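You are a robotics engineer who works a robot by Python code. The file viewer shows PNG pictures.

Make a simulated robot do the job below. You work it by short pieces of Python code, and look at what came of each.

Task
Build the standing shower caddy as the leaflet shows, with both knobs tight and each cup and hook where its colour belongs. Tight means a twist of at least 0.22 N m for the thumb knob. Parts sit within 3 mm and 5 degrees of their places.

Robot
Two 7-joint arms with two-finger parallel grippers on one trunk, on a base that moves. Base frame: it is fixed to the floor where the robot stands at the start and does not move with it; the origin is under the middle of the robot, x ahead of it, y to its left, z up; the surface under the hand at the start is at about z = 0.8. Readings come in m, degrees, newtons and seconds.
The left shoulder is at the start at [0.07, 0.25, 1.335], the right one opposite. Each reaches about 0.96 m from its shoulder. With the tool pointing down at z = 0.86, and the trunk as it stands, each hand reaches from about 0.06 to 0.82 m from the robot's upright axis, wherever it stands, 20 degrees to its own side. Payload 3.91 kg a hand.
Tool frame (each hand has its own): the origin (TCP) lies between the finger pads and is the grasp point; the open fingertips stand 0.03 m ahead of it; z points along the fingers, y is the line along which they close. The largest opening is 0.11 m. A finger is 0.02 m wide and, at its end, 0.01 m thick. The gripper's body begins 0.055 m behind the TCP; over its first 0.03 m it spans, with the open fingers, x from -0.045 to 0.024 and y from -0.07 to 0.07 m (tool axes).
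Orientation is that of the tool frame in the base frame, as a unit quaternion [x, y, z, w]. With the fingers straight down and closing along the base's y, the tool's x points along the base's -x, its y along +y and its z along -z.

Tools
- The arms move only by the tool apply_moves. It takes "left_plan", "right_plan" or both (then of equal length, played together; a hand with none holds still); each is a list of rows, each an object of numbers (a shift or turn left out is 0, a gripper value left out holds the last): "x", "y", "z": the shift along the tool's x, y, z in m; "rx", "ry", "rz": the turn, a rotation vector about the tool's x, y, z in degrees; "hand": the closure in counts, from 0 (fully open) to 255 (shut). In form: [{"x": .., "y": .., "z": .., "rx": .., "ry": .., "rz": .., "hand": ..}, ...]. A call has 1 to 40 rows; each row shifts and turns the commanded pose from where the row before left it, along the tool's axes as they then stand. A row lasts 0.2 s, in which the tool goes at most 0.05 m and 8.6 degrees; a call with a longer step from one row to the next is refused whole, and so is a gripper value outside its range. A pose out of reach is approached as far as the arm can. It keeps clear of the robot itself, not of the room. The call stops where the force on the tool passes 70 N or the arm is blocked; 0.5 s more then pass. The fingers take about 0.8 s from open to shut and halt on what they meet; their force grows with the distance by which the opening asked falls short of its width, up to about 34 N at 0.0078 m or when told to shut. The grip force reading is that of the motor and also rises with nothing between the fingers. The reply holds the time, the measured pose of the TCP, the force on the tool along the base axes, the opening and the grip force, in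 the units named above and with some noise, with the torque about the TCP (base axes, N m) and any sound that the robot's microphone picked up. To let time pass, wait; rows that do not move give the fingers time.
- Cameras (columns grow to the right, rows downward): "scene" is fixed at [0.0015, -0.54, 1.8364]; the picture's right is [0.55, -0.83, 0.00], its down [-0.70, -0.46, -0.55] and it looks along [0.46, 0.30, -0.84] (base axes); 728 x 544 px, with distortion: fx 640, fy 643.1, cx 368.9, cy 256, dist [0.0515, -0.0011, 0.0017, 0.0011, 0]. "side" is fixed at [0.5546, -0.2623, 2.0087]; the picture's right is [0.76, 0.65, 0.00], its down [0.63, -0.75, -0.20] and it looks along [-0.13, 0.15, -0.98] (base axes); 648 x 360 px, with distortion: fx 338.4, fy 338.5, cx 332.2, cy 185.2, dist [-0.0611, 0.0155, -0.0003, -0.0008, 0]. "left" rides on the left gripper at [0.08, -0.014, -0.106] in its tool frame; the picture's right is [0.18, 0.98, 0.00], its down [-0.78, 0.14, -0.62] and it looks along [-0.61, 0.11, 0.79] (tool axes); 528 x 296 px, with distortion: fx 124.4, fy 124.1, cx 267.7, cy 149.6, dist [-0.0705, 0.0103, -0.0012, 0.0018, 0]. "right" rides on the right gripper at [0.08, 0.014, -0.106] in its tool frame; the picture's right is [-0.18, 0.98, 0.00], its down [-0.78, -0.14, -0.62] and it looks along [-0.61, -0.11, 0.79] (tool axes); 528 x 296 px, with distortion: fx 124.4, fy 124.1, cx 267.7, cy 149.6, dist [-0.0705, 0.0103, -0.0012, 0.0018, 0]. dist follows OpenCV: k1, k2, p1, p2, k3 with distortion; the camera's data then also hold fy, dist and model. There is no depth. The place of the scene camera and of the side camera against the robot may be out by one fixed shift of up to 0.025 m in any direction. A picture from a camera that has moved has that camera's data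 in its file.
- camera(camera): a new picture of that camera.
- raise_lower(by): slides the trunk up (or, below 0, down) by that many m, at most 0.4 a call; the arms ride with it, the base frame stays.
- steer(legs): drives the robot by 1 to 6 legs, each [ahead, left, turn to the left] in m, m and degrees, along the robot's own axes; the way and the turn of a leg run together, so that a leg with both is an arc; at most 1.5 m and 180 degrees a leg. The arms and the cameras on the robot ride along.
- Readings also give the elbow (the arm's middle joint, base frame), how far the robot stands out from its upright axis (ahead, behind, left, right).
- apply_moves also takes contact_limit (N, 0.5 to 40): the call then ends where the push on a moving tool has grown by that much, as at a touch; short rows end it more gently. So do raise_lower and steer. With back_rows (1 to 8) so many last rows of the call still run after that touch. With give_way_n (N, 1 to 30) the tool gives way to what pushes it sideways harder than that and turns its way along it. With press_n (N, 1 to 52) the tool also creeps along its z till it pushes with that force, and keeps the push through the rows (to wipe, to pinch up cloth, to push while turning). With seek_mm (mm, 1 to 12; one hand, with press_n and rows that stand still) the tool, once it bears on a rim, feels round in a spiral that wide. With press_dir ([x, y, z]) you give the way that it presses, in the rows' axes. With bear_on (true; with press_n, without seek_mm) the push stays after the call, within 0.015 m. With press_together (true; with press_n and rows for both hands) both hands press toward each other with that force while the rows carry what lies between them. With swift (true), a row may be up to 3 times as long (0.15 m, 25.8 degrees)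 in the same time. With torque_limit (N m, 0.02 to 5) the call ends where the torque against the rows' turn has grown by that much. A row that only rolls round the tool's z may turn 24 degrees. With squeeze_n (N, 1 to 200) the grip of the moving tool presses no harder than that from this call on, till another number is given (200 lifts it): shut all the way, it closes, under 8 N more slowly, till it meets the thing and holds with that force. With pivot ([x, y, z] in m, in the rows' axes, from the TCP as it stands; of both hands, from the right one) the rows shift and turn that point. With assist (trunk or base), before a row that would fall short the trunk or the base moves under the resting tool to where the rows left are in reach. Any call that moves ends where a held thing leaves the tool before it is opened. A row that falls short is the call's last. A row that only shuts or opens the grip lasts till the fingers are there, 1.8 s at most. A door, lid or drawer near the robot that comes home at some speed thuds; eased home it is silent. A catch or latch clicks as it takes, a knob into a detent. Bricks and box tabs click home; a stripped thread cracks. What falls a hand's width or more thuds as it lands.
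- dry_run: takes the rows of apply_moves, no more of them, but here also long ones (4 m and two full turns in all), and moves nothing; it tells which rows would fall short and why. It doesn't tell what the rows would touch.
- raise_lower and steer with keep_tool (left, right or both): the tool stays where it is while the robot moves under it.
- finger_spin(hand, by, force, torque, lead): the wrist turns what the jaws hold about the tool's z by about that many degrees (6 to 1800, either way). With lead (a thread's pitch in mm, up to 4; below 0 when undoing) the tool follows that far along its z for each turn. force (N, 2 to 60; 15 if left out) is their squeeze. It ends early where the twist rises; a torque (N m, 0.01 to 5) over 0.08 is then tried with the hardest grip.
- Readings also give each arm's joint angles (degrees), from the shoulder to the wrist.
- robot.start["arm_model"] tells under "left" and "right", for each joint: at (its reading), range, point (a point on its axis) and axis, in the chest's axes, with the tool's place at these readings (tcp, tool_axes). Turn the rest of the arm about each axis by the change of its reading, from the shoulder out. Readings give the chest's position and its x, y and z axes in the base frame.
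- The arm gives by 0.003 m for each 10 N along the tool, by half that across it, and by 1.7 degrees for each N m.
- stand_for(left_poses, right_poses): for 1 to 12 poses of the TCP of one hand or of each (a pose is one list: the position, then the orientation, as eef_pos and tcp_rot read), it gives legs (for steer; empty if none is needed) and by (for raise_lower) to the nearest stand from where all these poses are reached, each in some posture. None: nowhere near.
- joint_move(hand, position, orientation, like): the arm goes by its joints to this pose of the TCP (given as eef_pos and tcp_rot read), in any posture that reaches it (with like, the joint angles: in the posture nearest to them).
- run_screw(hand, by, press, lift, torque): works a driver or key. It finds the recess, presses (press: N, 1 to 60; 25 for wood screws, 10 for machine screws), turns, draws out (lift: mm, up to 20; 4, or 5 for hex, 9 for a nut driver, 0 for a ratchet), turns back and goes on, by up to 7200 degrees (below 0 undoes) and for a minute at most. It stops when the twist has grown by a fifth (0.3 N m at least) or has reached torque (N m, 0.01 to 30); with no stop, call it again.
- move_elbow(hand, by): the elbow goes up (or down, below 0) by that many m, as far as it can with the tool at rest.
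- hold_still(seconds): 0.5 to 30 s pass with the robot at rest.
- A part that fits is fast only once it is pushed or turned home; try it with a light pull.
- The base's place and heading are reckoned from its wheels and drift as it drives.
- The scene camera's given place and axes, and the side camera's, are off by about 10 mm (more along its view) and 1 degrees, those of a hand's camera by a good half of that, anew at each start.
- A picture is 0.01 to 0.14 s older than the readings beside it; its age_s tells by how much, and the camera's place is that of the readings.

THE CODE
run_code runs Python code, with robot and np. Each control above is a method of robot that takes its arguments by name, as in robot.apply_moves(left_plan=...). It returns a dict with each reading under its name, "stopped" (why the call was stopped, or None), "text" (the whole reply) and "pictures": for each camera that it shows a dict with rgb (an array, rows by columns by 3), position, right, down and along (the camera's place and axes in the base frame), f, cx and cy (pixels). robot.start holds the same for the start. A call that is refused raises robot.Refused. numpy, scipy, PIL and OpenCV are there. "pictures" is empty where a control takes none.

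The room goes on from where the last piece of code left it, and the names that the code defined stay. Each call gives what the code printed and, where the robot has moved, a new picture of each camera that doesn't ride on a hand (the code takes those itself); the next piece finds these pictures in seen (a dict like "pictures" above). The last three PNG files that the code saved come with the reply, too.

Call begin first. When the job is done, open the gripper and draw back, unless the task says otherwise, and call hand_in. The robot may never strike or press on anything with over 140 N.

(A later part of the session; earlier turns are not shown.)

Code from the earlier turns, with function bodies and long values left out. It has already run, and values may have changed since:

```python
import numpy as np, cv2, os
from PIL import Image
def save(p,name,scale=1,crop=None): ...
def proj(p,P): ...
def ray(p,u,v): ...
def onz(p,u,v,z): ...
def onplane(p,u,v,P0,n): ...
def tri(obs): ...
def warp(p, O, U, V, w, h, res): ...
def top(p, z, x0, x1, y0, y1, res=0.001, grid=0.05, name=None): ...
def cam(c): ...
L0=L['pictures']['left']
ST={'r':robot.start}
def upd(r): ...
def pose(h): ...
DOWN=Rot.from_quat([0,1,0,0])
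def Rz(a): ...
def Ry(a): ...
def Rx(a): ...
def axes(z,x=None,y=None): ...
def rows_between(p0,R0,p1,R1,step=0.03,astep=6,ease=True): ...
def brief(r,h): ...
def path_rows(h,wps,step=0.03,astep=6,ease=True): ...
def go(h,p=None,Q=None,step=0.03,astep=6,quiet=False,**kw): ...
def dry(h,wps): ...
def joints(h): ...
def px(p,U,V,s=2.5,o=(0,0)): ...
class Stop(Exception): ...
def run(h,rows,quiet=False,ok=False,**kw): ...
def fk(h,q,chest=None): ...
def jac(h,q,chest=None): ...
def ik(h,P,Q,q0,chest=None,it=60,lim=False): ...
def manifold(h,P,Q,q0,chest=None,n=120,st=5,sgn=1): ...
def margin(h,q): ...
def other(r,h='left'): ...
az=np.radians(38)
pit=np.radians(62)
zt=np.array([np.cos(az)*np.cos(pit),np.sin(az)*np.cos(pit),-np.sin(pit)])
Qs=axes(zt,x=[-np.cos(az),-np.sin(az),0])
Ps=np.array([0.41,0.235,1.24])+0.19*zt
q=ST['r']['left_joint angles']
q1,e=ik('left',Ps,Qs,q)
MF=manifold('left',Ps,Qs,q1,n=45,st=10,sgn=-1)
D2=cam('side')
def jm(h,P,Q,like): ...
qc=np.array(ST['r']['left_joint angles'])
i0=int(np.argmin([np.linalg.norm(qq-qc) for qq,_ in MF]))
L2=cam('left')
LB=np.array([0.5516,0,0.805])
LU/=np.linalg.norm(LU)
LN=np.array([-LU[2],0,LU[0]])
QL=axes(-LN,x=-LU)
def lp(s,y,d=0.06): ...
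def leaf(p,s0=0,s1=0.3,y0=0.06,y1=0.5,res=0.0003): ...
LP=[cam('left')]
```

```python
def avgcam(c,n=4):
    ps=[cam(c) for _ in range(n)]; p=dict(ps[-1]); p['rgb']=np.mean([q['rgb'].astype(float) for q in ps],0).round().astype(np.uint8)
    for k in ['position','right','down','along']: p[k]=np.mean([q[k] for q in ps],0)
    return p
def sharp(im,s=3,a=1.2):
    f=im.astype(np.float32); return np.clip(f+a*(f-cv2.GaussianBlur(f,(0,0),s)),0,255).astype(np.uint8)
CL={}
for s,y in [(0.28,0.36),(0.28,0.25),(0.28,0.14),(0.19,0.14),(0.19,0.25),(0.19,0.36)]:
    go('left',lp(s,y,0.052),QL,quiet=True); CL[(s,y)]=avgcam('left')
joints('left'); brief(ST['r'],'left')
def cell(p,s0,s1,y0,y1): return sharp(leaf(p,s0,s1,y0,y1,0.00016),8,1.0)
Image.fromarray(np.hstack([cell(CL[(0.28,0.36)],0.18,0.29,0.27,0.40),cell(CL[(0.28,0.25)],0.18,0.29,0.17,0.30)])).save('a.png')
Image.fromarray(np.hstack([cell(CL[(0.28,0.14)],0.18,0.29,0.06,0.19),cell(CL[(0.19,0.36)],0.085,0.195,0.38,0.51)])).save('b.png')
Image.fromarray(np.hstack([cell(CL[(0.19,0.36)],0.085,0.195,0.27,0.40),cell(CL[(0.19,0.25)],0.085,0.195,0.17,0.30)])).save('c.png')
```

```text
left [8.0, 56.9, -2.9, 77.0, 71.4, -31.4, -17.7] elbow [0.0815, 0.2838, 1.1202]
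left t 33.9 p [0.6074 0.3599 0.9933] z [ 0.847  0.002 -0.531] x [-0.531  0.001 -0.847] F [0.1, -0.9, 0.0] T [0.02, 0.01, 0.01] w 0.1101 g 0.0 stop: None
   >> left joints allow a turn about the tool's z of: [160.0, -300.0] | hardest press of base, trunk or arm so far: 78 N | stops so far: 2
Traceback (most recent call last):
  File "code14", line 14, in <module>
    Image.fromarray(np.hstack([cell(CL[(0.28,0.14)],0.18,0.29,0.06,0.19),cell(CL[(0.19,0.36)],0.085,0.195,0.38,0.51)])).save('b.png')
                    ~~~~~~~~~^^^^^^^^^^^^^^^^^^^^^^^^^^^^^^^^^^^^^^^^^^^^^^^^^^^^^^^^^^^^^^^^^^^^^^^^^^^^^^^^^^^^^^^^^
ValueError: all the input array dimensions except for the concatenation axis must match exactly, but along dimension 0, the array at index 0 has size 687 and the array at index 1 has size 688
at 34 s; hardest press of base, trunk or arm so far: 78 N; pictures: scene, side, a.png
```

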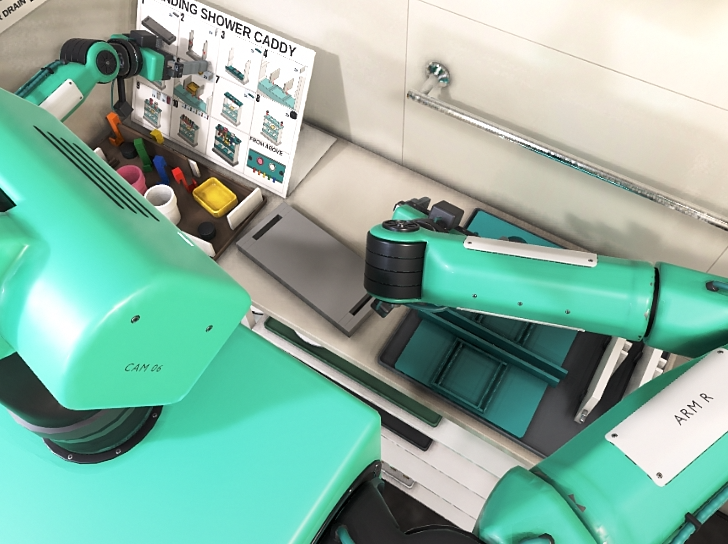

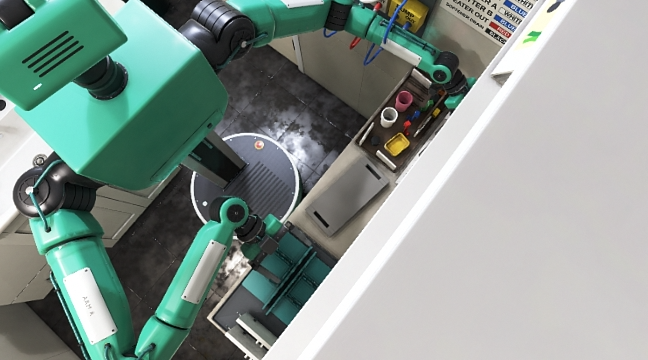

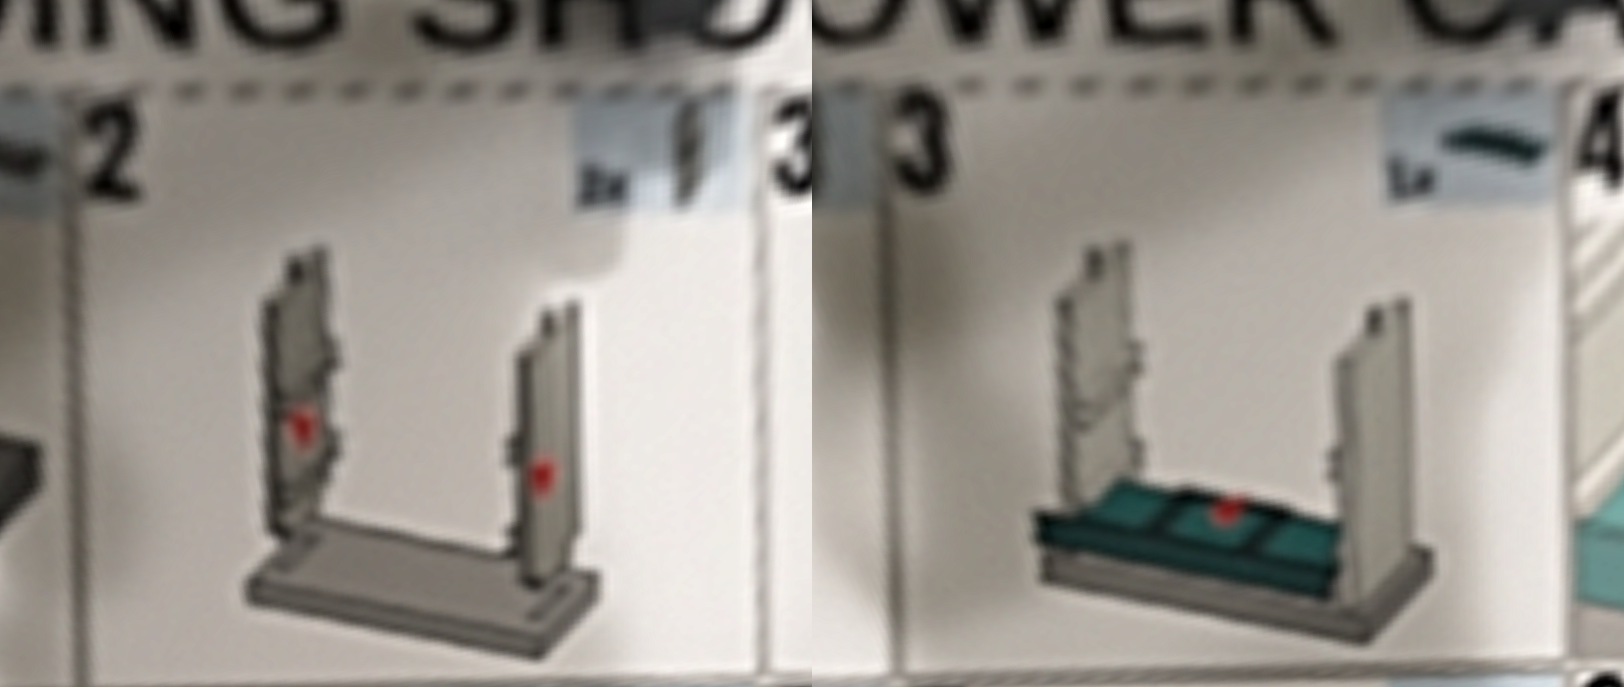

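```python
def hs(*ims):
    h=min(i.shape[0] for i in ims); return np.hstack([i[:h] for i in ims])
def vs(*ims):
    w=min(i.shape[1] for i in ims); return np.vstack([i[:,:w] for i in ims])
def out(im,name): Image.fromarray(im).save(name)
out(vs(hs(cell(CL[(0.28,0.14)],0.18,0.29,0.06,0.19),cell(CL[(0.19,0.36)],0.085,0.195,0.38,0.51)),hs(cell(CL[(0.19,0.36)],0.085,0.195,0.27,0.40),cell(CL[(0.19,0.25)],0.085,0.195,0.17,0.30))),'a.png')
# bottom row: tool 55 deg below level
pit=np.radians(55); zt=np.array([np.cos(pit),0,-np.sin(pit)]); QL2=axes(zt,x=[-1,0,0])
go('left',lp(0.19,0.33,0.08),QL2,quiet=True)
for y in [0.36,0.25,0.14]:
    go('left',lp(0.115,y,0.052),QL2,quiet=True); CL[(0.1,y)]=avgcam('left')
brief(ST['r'],'left'); joints('left')
out(vs(hs(cell(CL[(0.1,0.36)],-0.01,0.1,0.38,0.51),cell(CL[(0.1,0.36)],-0.01,0.1,0.27,0.40)),hs(cell(CL[(0.1,0.25)],-0.01,0.1,0.17,0.30),cell(CL[(0.1,0.14)],-0.01,0.1,0.06,0.19))),'b.png')
save(CL[(0.1,0.25)],'c.png',2.5)
```

```text
left t 40.0 p [0.5686 0.1428 0.9302] z [ 0.578  0.001 -0.816] x [-0.816 -0.002 -0.578] F [0.3, -0.2, -0.2] T [0.01, 0.01, 0.01] w 0.1101 g 0.0 stop: None
   >> left joints allow a turn about the tool's z of: [220.0, -220.0] | hardest press of base, trunk or arm so far: 78 N | stops so far: 2
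left [11.2, 49.4, -17.8, 99.5, 37.7, -60.3, 22.0] elbow [0.1017, 0.2482, 1.0757]
at 40 s; hardest press of base, trunk or arm so far: 78 N; pictures: scene, side, a.png, b.png, c.png
```

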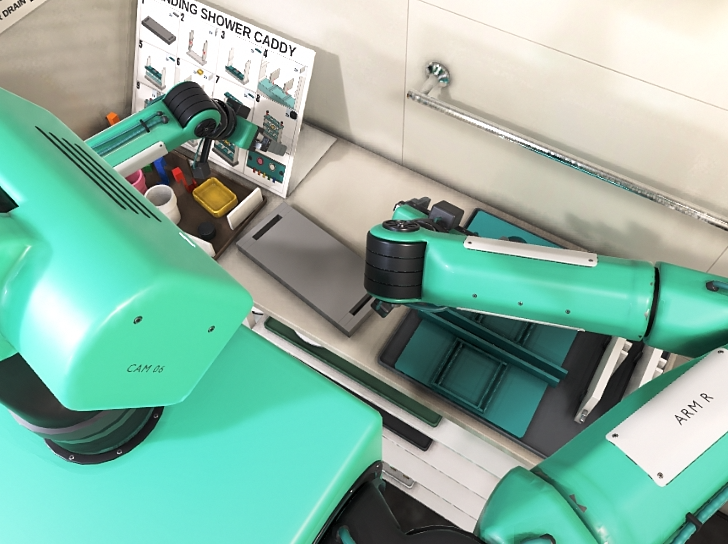

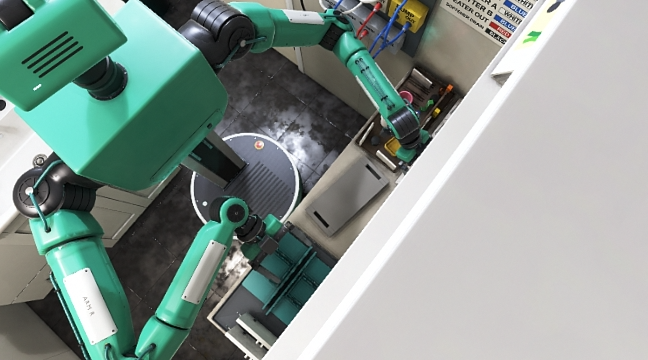

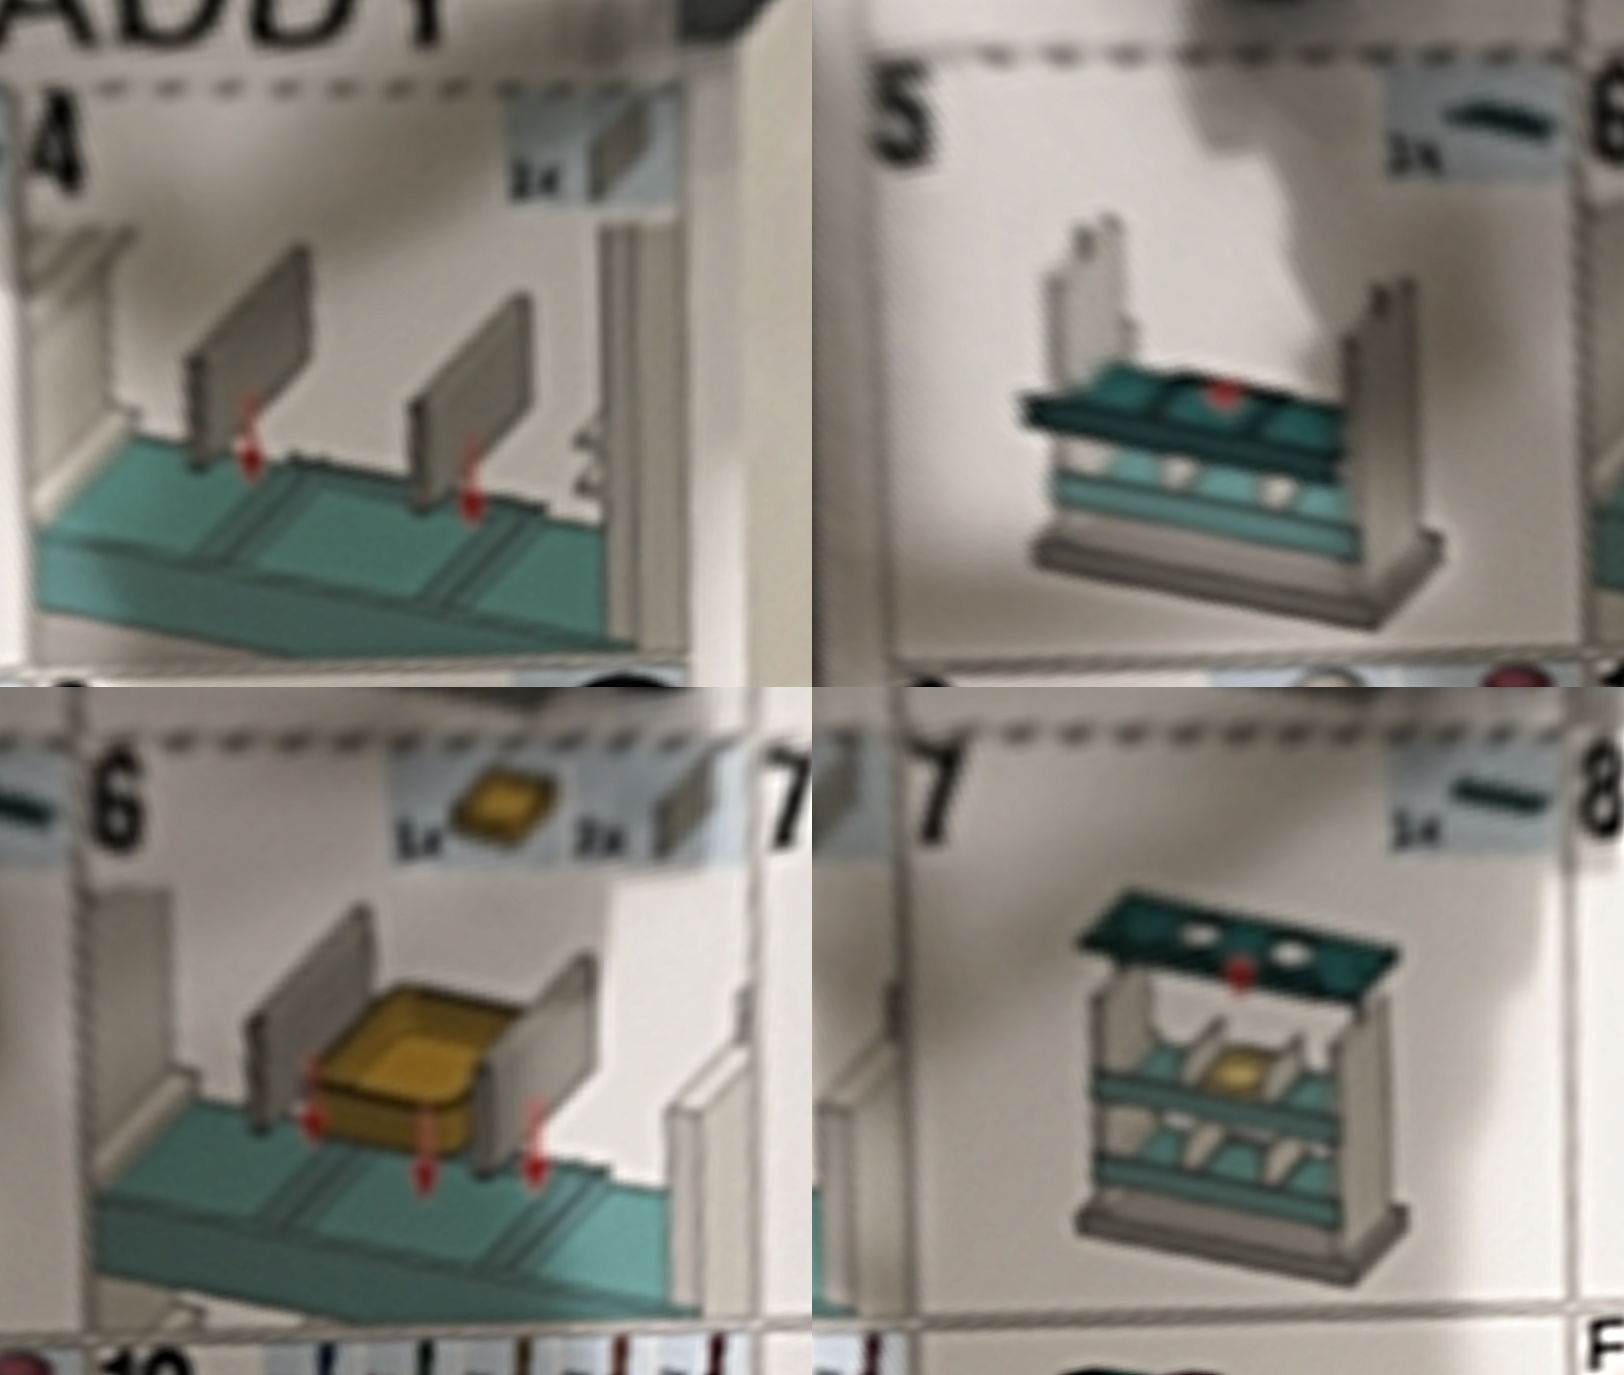

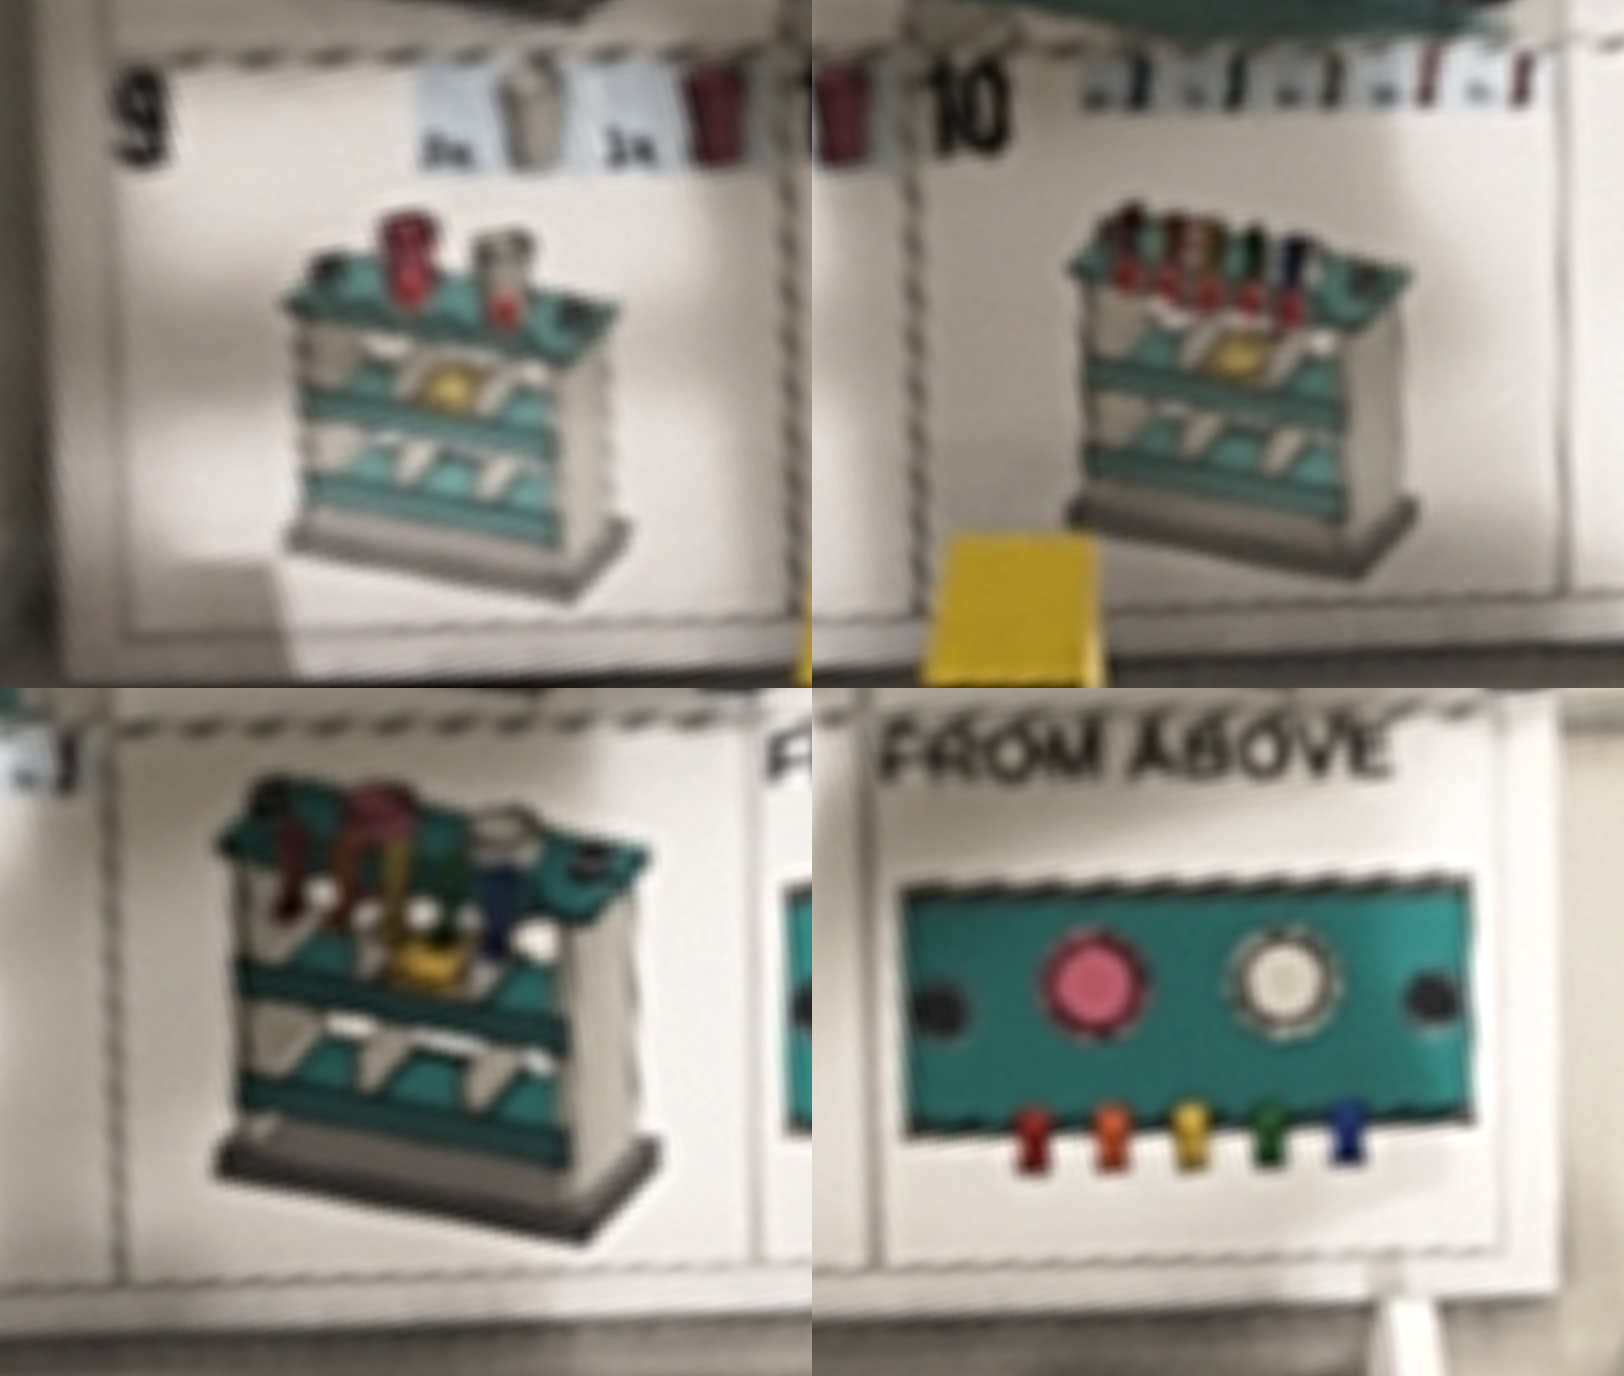

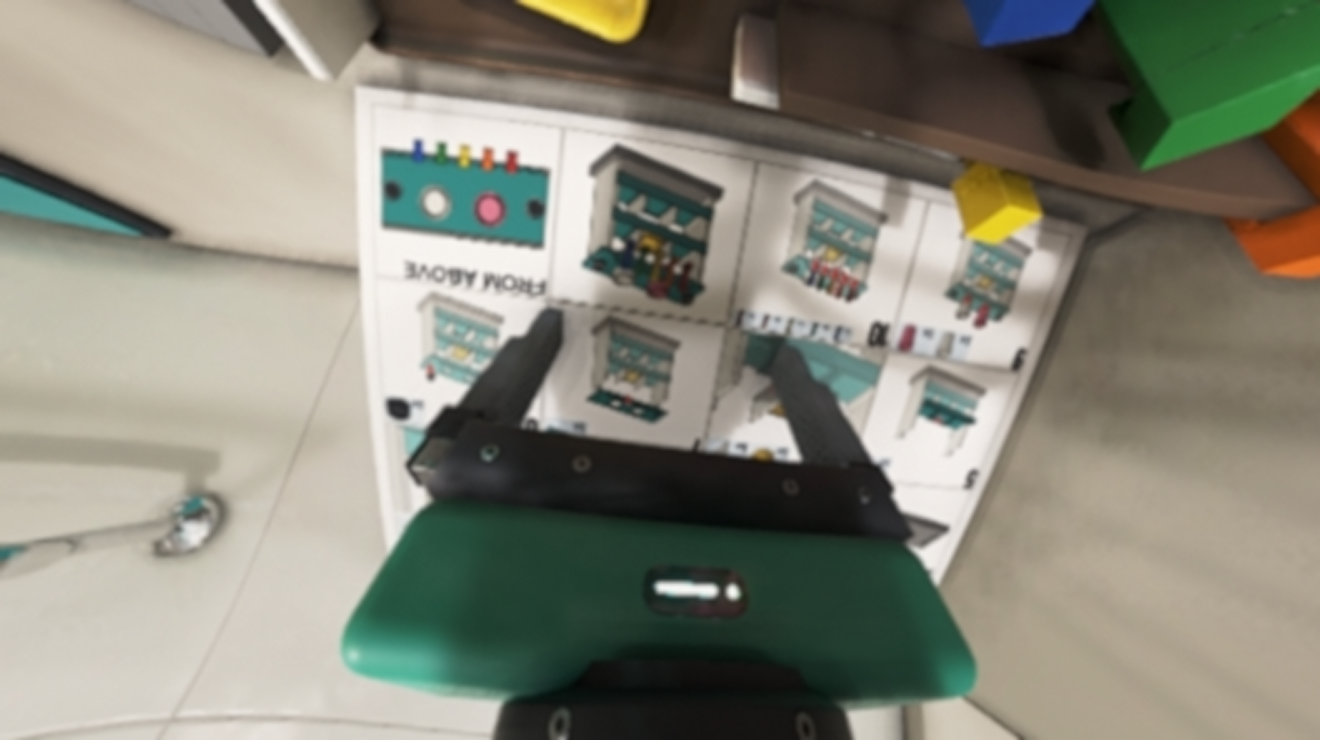

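```python
go('left',[0.53,0.15,1.02],QL2,quiet=True)
go('left',[0.50,0.15,1.02],DOWN); joints('left')
other(robot.move_elbow(hand='left',by=0.2))
VL=[]
VL.append(avgcam('left'))
go('left',[0.52,0.27,1.0],DOWN,quiet=True); VL.append(avgcam('left'))
go('left',[0.52,0.39,1.0],DOWN,quiet=True); VL.append(avgcam('left')); joints('left')
for i in range(3): save(VL[i],'v%d.png'%i,3,(60,0,470,190))
```

```text
left t 43.6 p [0.5    0.149  1.0209] z [-0.002  0.004 -1.   ] x [-1.     0.002  0.002] F [0.6, 0.1, -0.1] T [-0.05, -0.02, 0.0] w 0.1101 g 0.0 stop: None
   >> left joints allow a turn about the tool's z of: [200.0, -150.0] | hardest press of base, trunk or arm so far: 78 N | stops so far: 2
left [28.0, 55.3, -23.2, 101.1, 61.0, -103.9, 22.8] elbow [0.1551, 0.2711, 1.1358]
left t 46.1 p [0.4999 0.1488 1.0204] z [-0.002  0.004 -1.   ] x [-1.     0.002  0.002] F [0.3, 1.0, -0.5] T [0.0, 0.05, 0.01] w 0.1101 g 0.0 stop: None
   >> hardest press of base, trunk or arm so far: 78 N | stops so far: 2
[-0.041, -0.3007, -0.0] [-0.0365, -0.3005, 1.336] [0.595, 0.29, 0.696, 0.472]
left [90.0, 69.6, -108.5, 100.9, 86.0, -72.0, 32.1] elbow [0.1882, 0.3129, 1.3296]
right [85.2, 25.1, -101.1, 131.9, -152.2, 99.7, -73.2] elbow [0.3965, -0.703, 1.3025]
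left [84.6, 71.6, -106.2, 64.4, 98.0, -70.1, -7.9] elbow [0.1744, 0.3225, 1.3199]
at 51 s; hardest press of base, trunk or arm so far: 78 N; pictures: scene, side, v0.png, v1.png, v2.png
```

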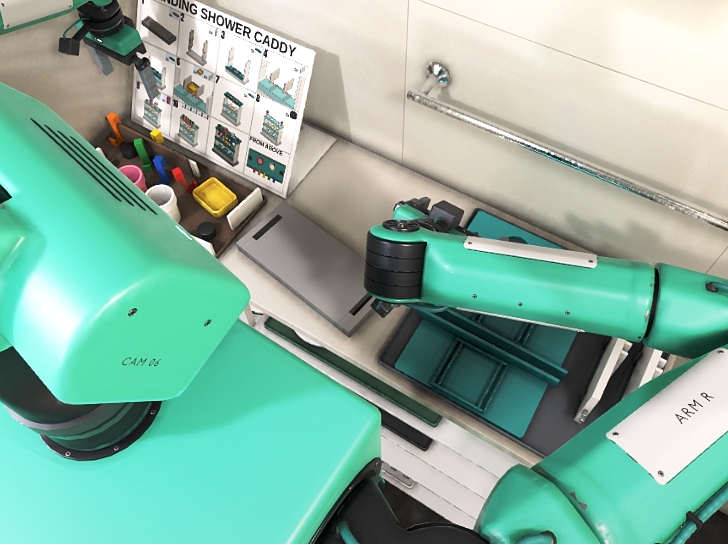

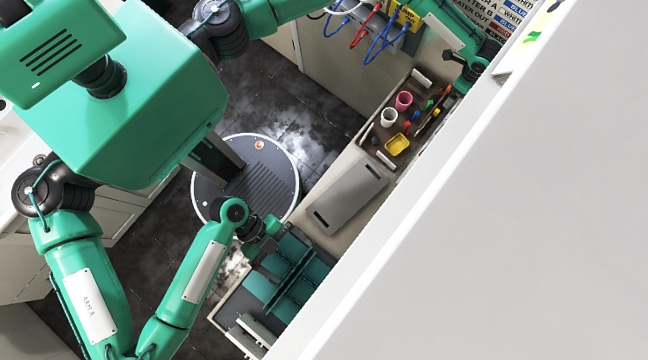

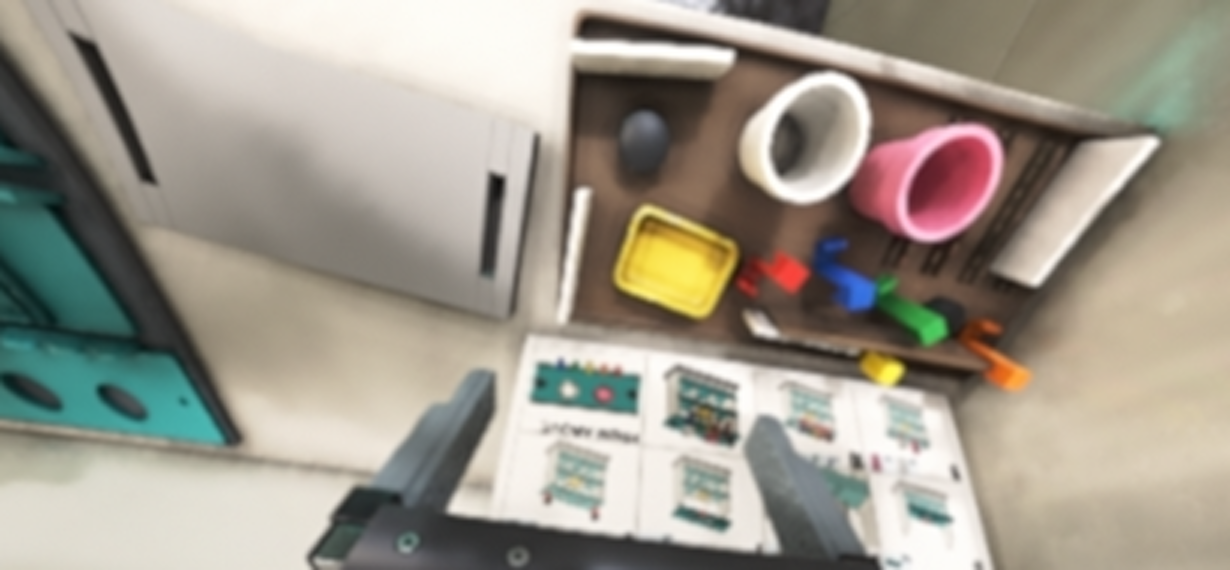

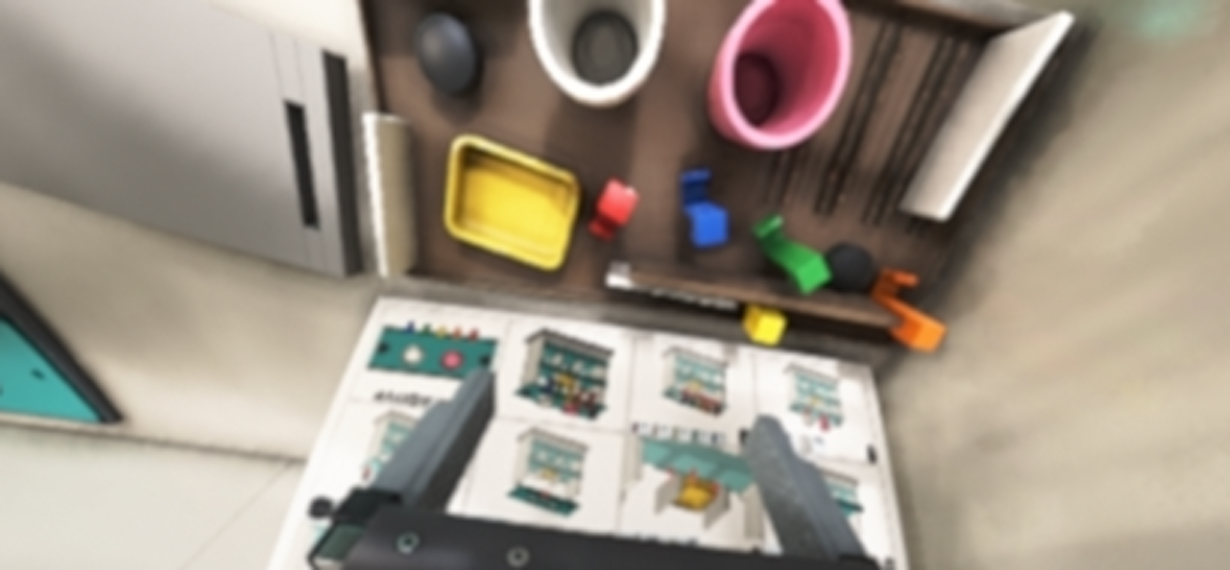

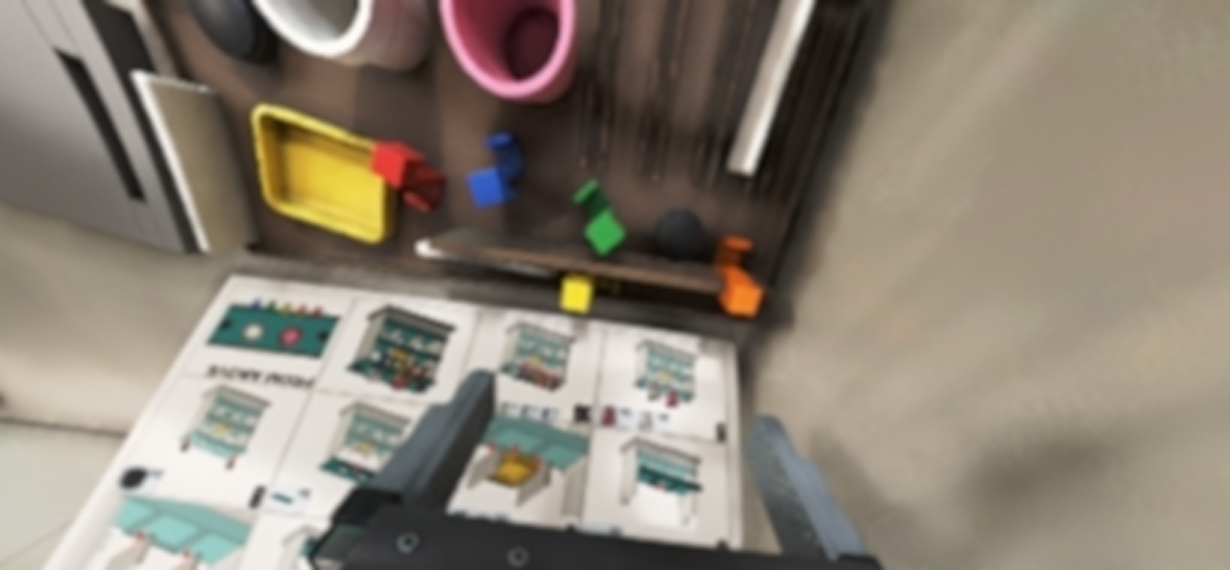

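```python
go('left',[0.45,0.2,1.05],DOWN,quiet=True)
VR=[]
go('right',[0.48,-0.40,1.03],DOWN); joints('right'); VR.append(avgcam('right'))
go('right',[0.58,-0.42,0.93],DOWN,quiet=True); VR.append(avgcam('right'))
go('right',[0.56,-0.50,1.0],DOWN,quiet=True)
go('right',[0.54,-0.62,1.0],DOWN,quiet=True); VR.append(avgcam('right')); joints('right')
for i in range(3): save(VR[i],'v%d.png'%i,3,(40,0,490,200))
```

```text
right t 56.3 p [ 0.48   -0.4006  1.0312] z [-0.     0.002 -1.   ] x [-1.    -0.002 -0.   ] F [0.2, -0.6, -0.5] T [-0.04, -0.02, 0.01] w 0.1101 g 0.1 stop: None
   >> right joints allow a turn about the tool's z of: [290.0, -70.0] | hardest press of base, trunk or arm so far: 78 N | stops so far: 2
right [78.4, 33.0, -93.7, 108.0, -102.6, 83.3, -104.2] elbow [0.3653, -0.7524, 1.2707]
right [76.0, 54.3, -92.9, 98.5, -100.5, 76.8, -134.6] elbow [0.268, -0.8645, 1.2794]
at 62 s; hardest press of base, trunk or arm so far: 78 N; pictures: scene, side, v0.png, v1.png, v2.png
```

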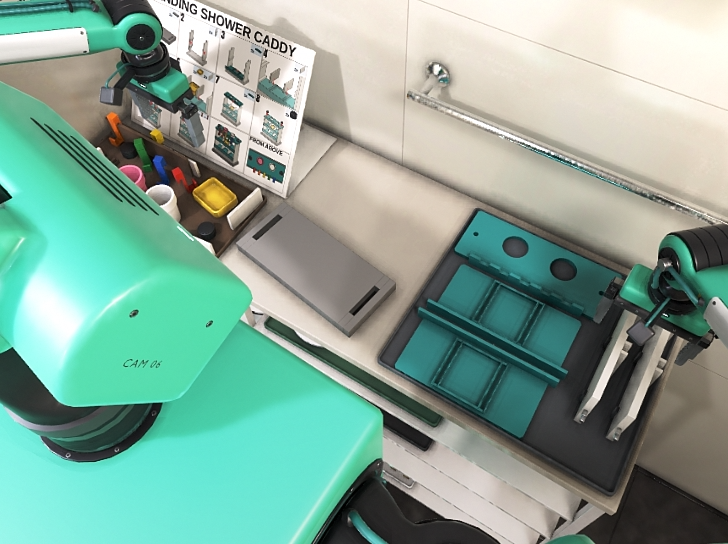

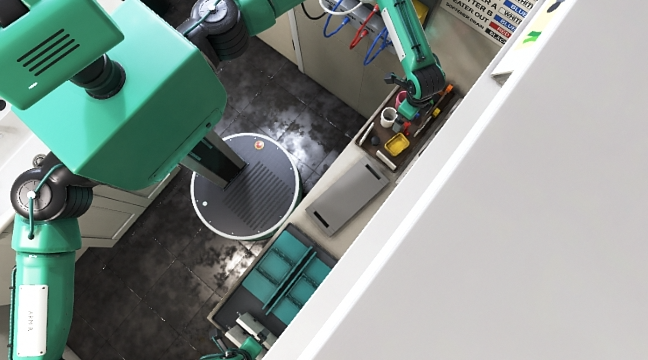

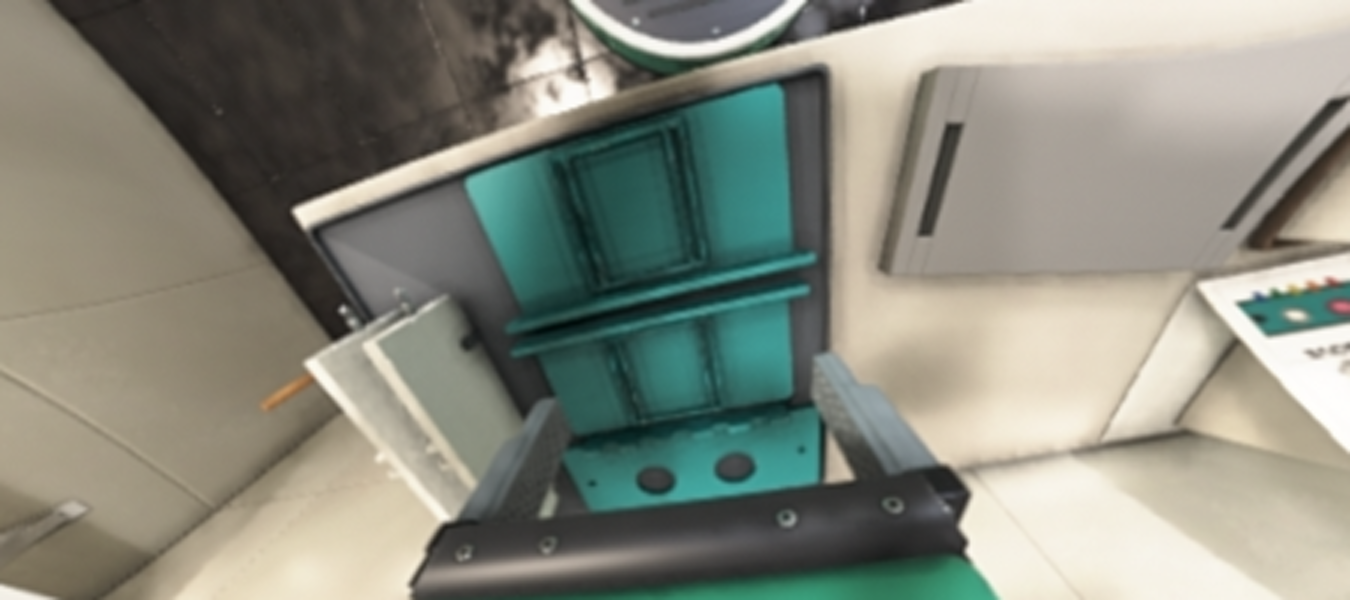

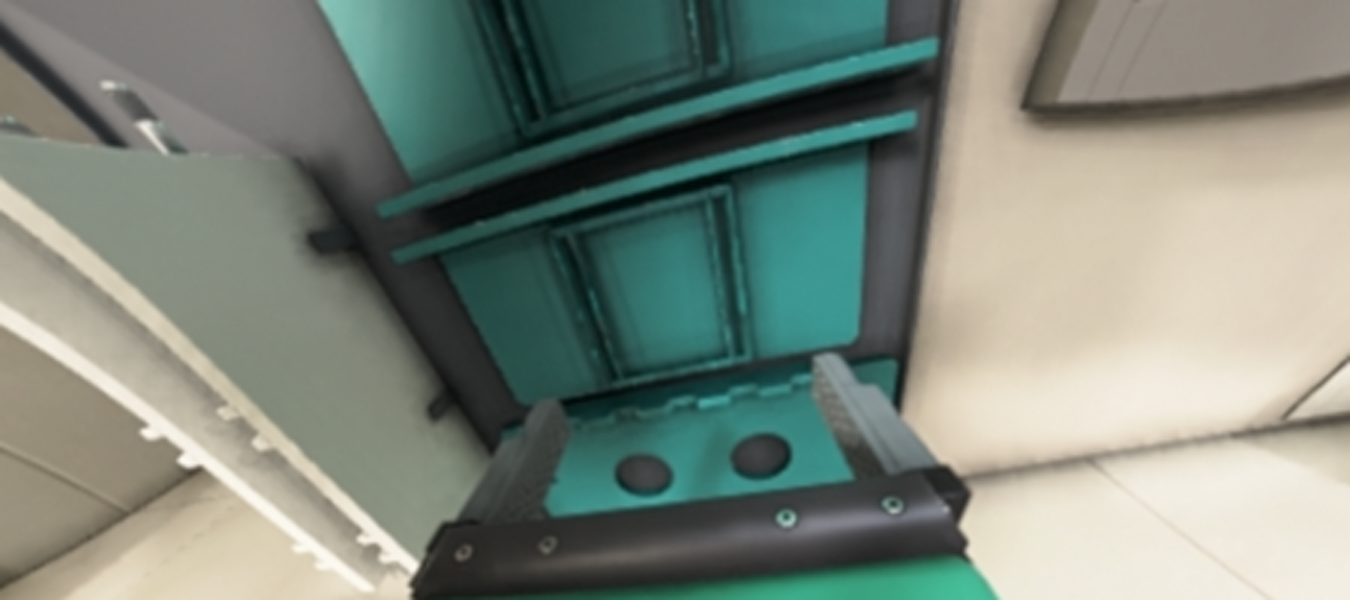

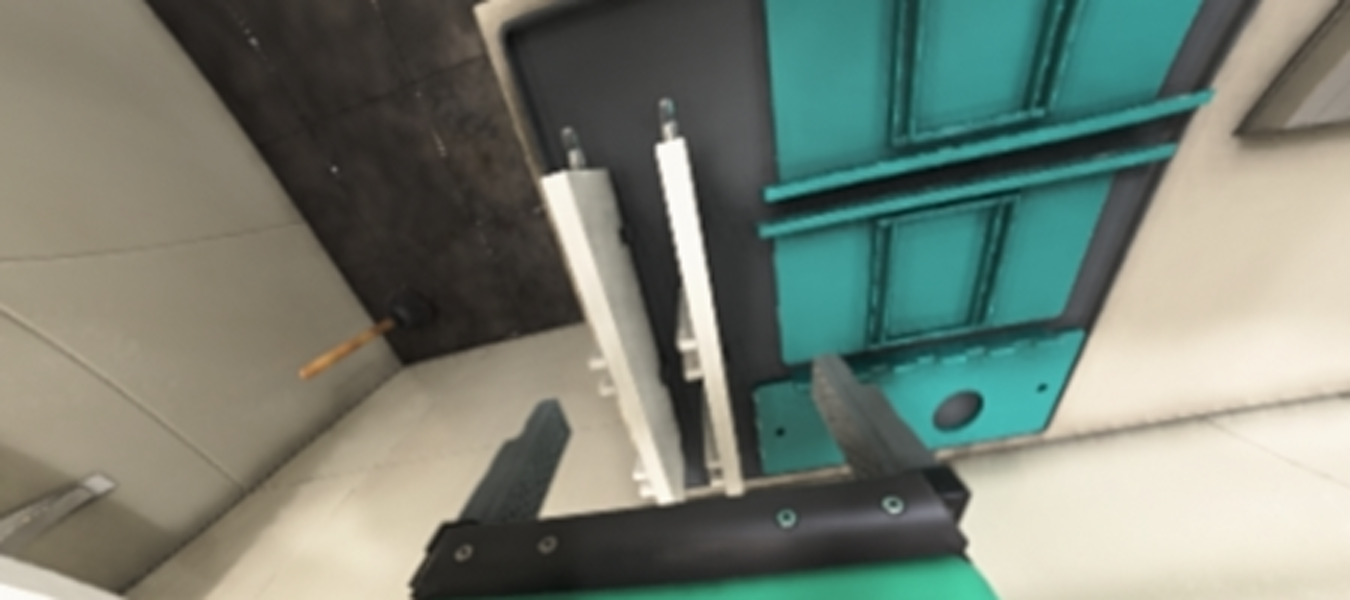

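```python
go('right',[0.52,-0.79,1.0],DOWN,quiet=True)
go('right',[0.55,-0.79,0.86],DOWN); VR.append(avgcam('right')); joints('right')
save(VR[-1],'v0.png',3,(100,0,528,220))
go('right',[0.60,-0.79,0.84],DOWN,quiet=True); VR.append(avgcam('right'))
def sidev(p,y,x0=0.40,x1=0.78,z0=0.76,z1=0.93,res=0.0003):
    return warp(p,[x0,y,z1],[1,0,0],[0,0,-1],x1-x0,z1-z0,res)
out(vs(sidev(VR[-2],-0.655),sidev(VR[-1],-0.655)),'v1.png')
go('right',[0.52,-0.79,1.02],DOWN,quiet=True)
go('right',[0.52,-0.45,1.02],DOWN,quiet=True)
for yaw,P in [(-45,[0.52,-0.45,0.97]),(-90,[0.52,-0.40,0.95]),(-135,[0.50,-0.36,0.95]),(-180,[0.48,-0.36,0.95]),(-180,[0.40,-0.15,0.95]),(-90,[0.48,-0.2,0.93]),(-90,[0.52,-0.30,0.90]),(0,[0.48,-0.2,0.92]),(40,[0.48,-0.28,0.95]),(0,[0.46,-0.36,0.90])]:
    go('right',P,Rz(yaw)*DOWN,astep=8,quiet=True); VR.append(avgcam('right'))
joints('right')
out(vs(*[hs(*[VR[i+j]['rgb'] for j in range(3)]) for i in (5,8,11)]),'v2.png')
```

```text
right t 66.5 p [ 0.5505 -0.7897  0.8606] z [-0.002  0.006 -1.   ] x [-1.    -0.002  0.002] F [0.4, 0.1, 0.7] T [0.03, 0.01, -0.01] w 0.1101 g 0.0 stop: None
   >> right joints allow a turn about the tool's z of: [330.0, -10.0] | hardest press of base, trunk or arm so far: 78 N | stops so far: 2
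right [65.2, 57.1, -96.4, 74.1, -96.0, 60.2, -161.0] elbow [0.24, -0.8788, 1.238]
right [72.9, 24.3, -106.2, 99.5, -110.4, 70.4, -99.2] elbow [0.3792, -0.6995, 1.2203]
at 96 s; hardest press of base, trunk or arm so far: 78 N; pictures: scene, side, v0.png, v1.png, v2.png
```

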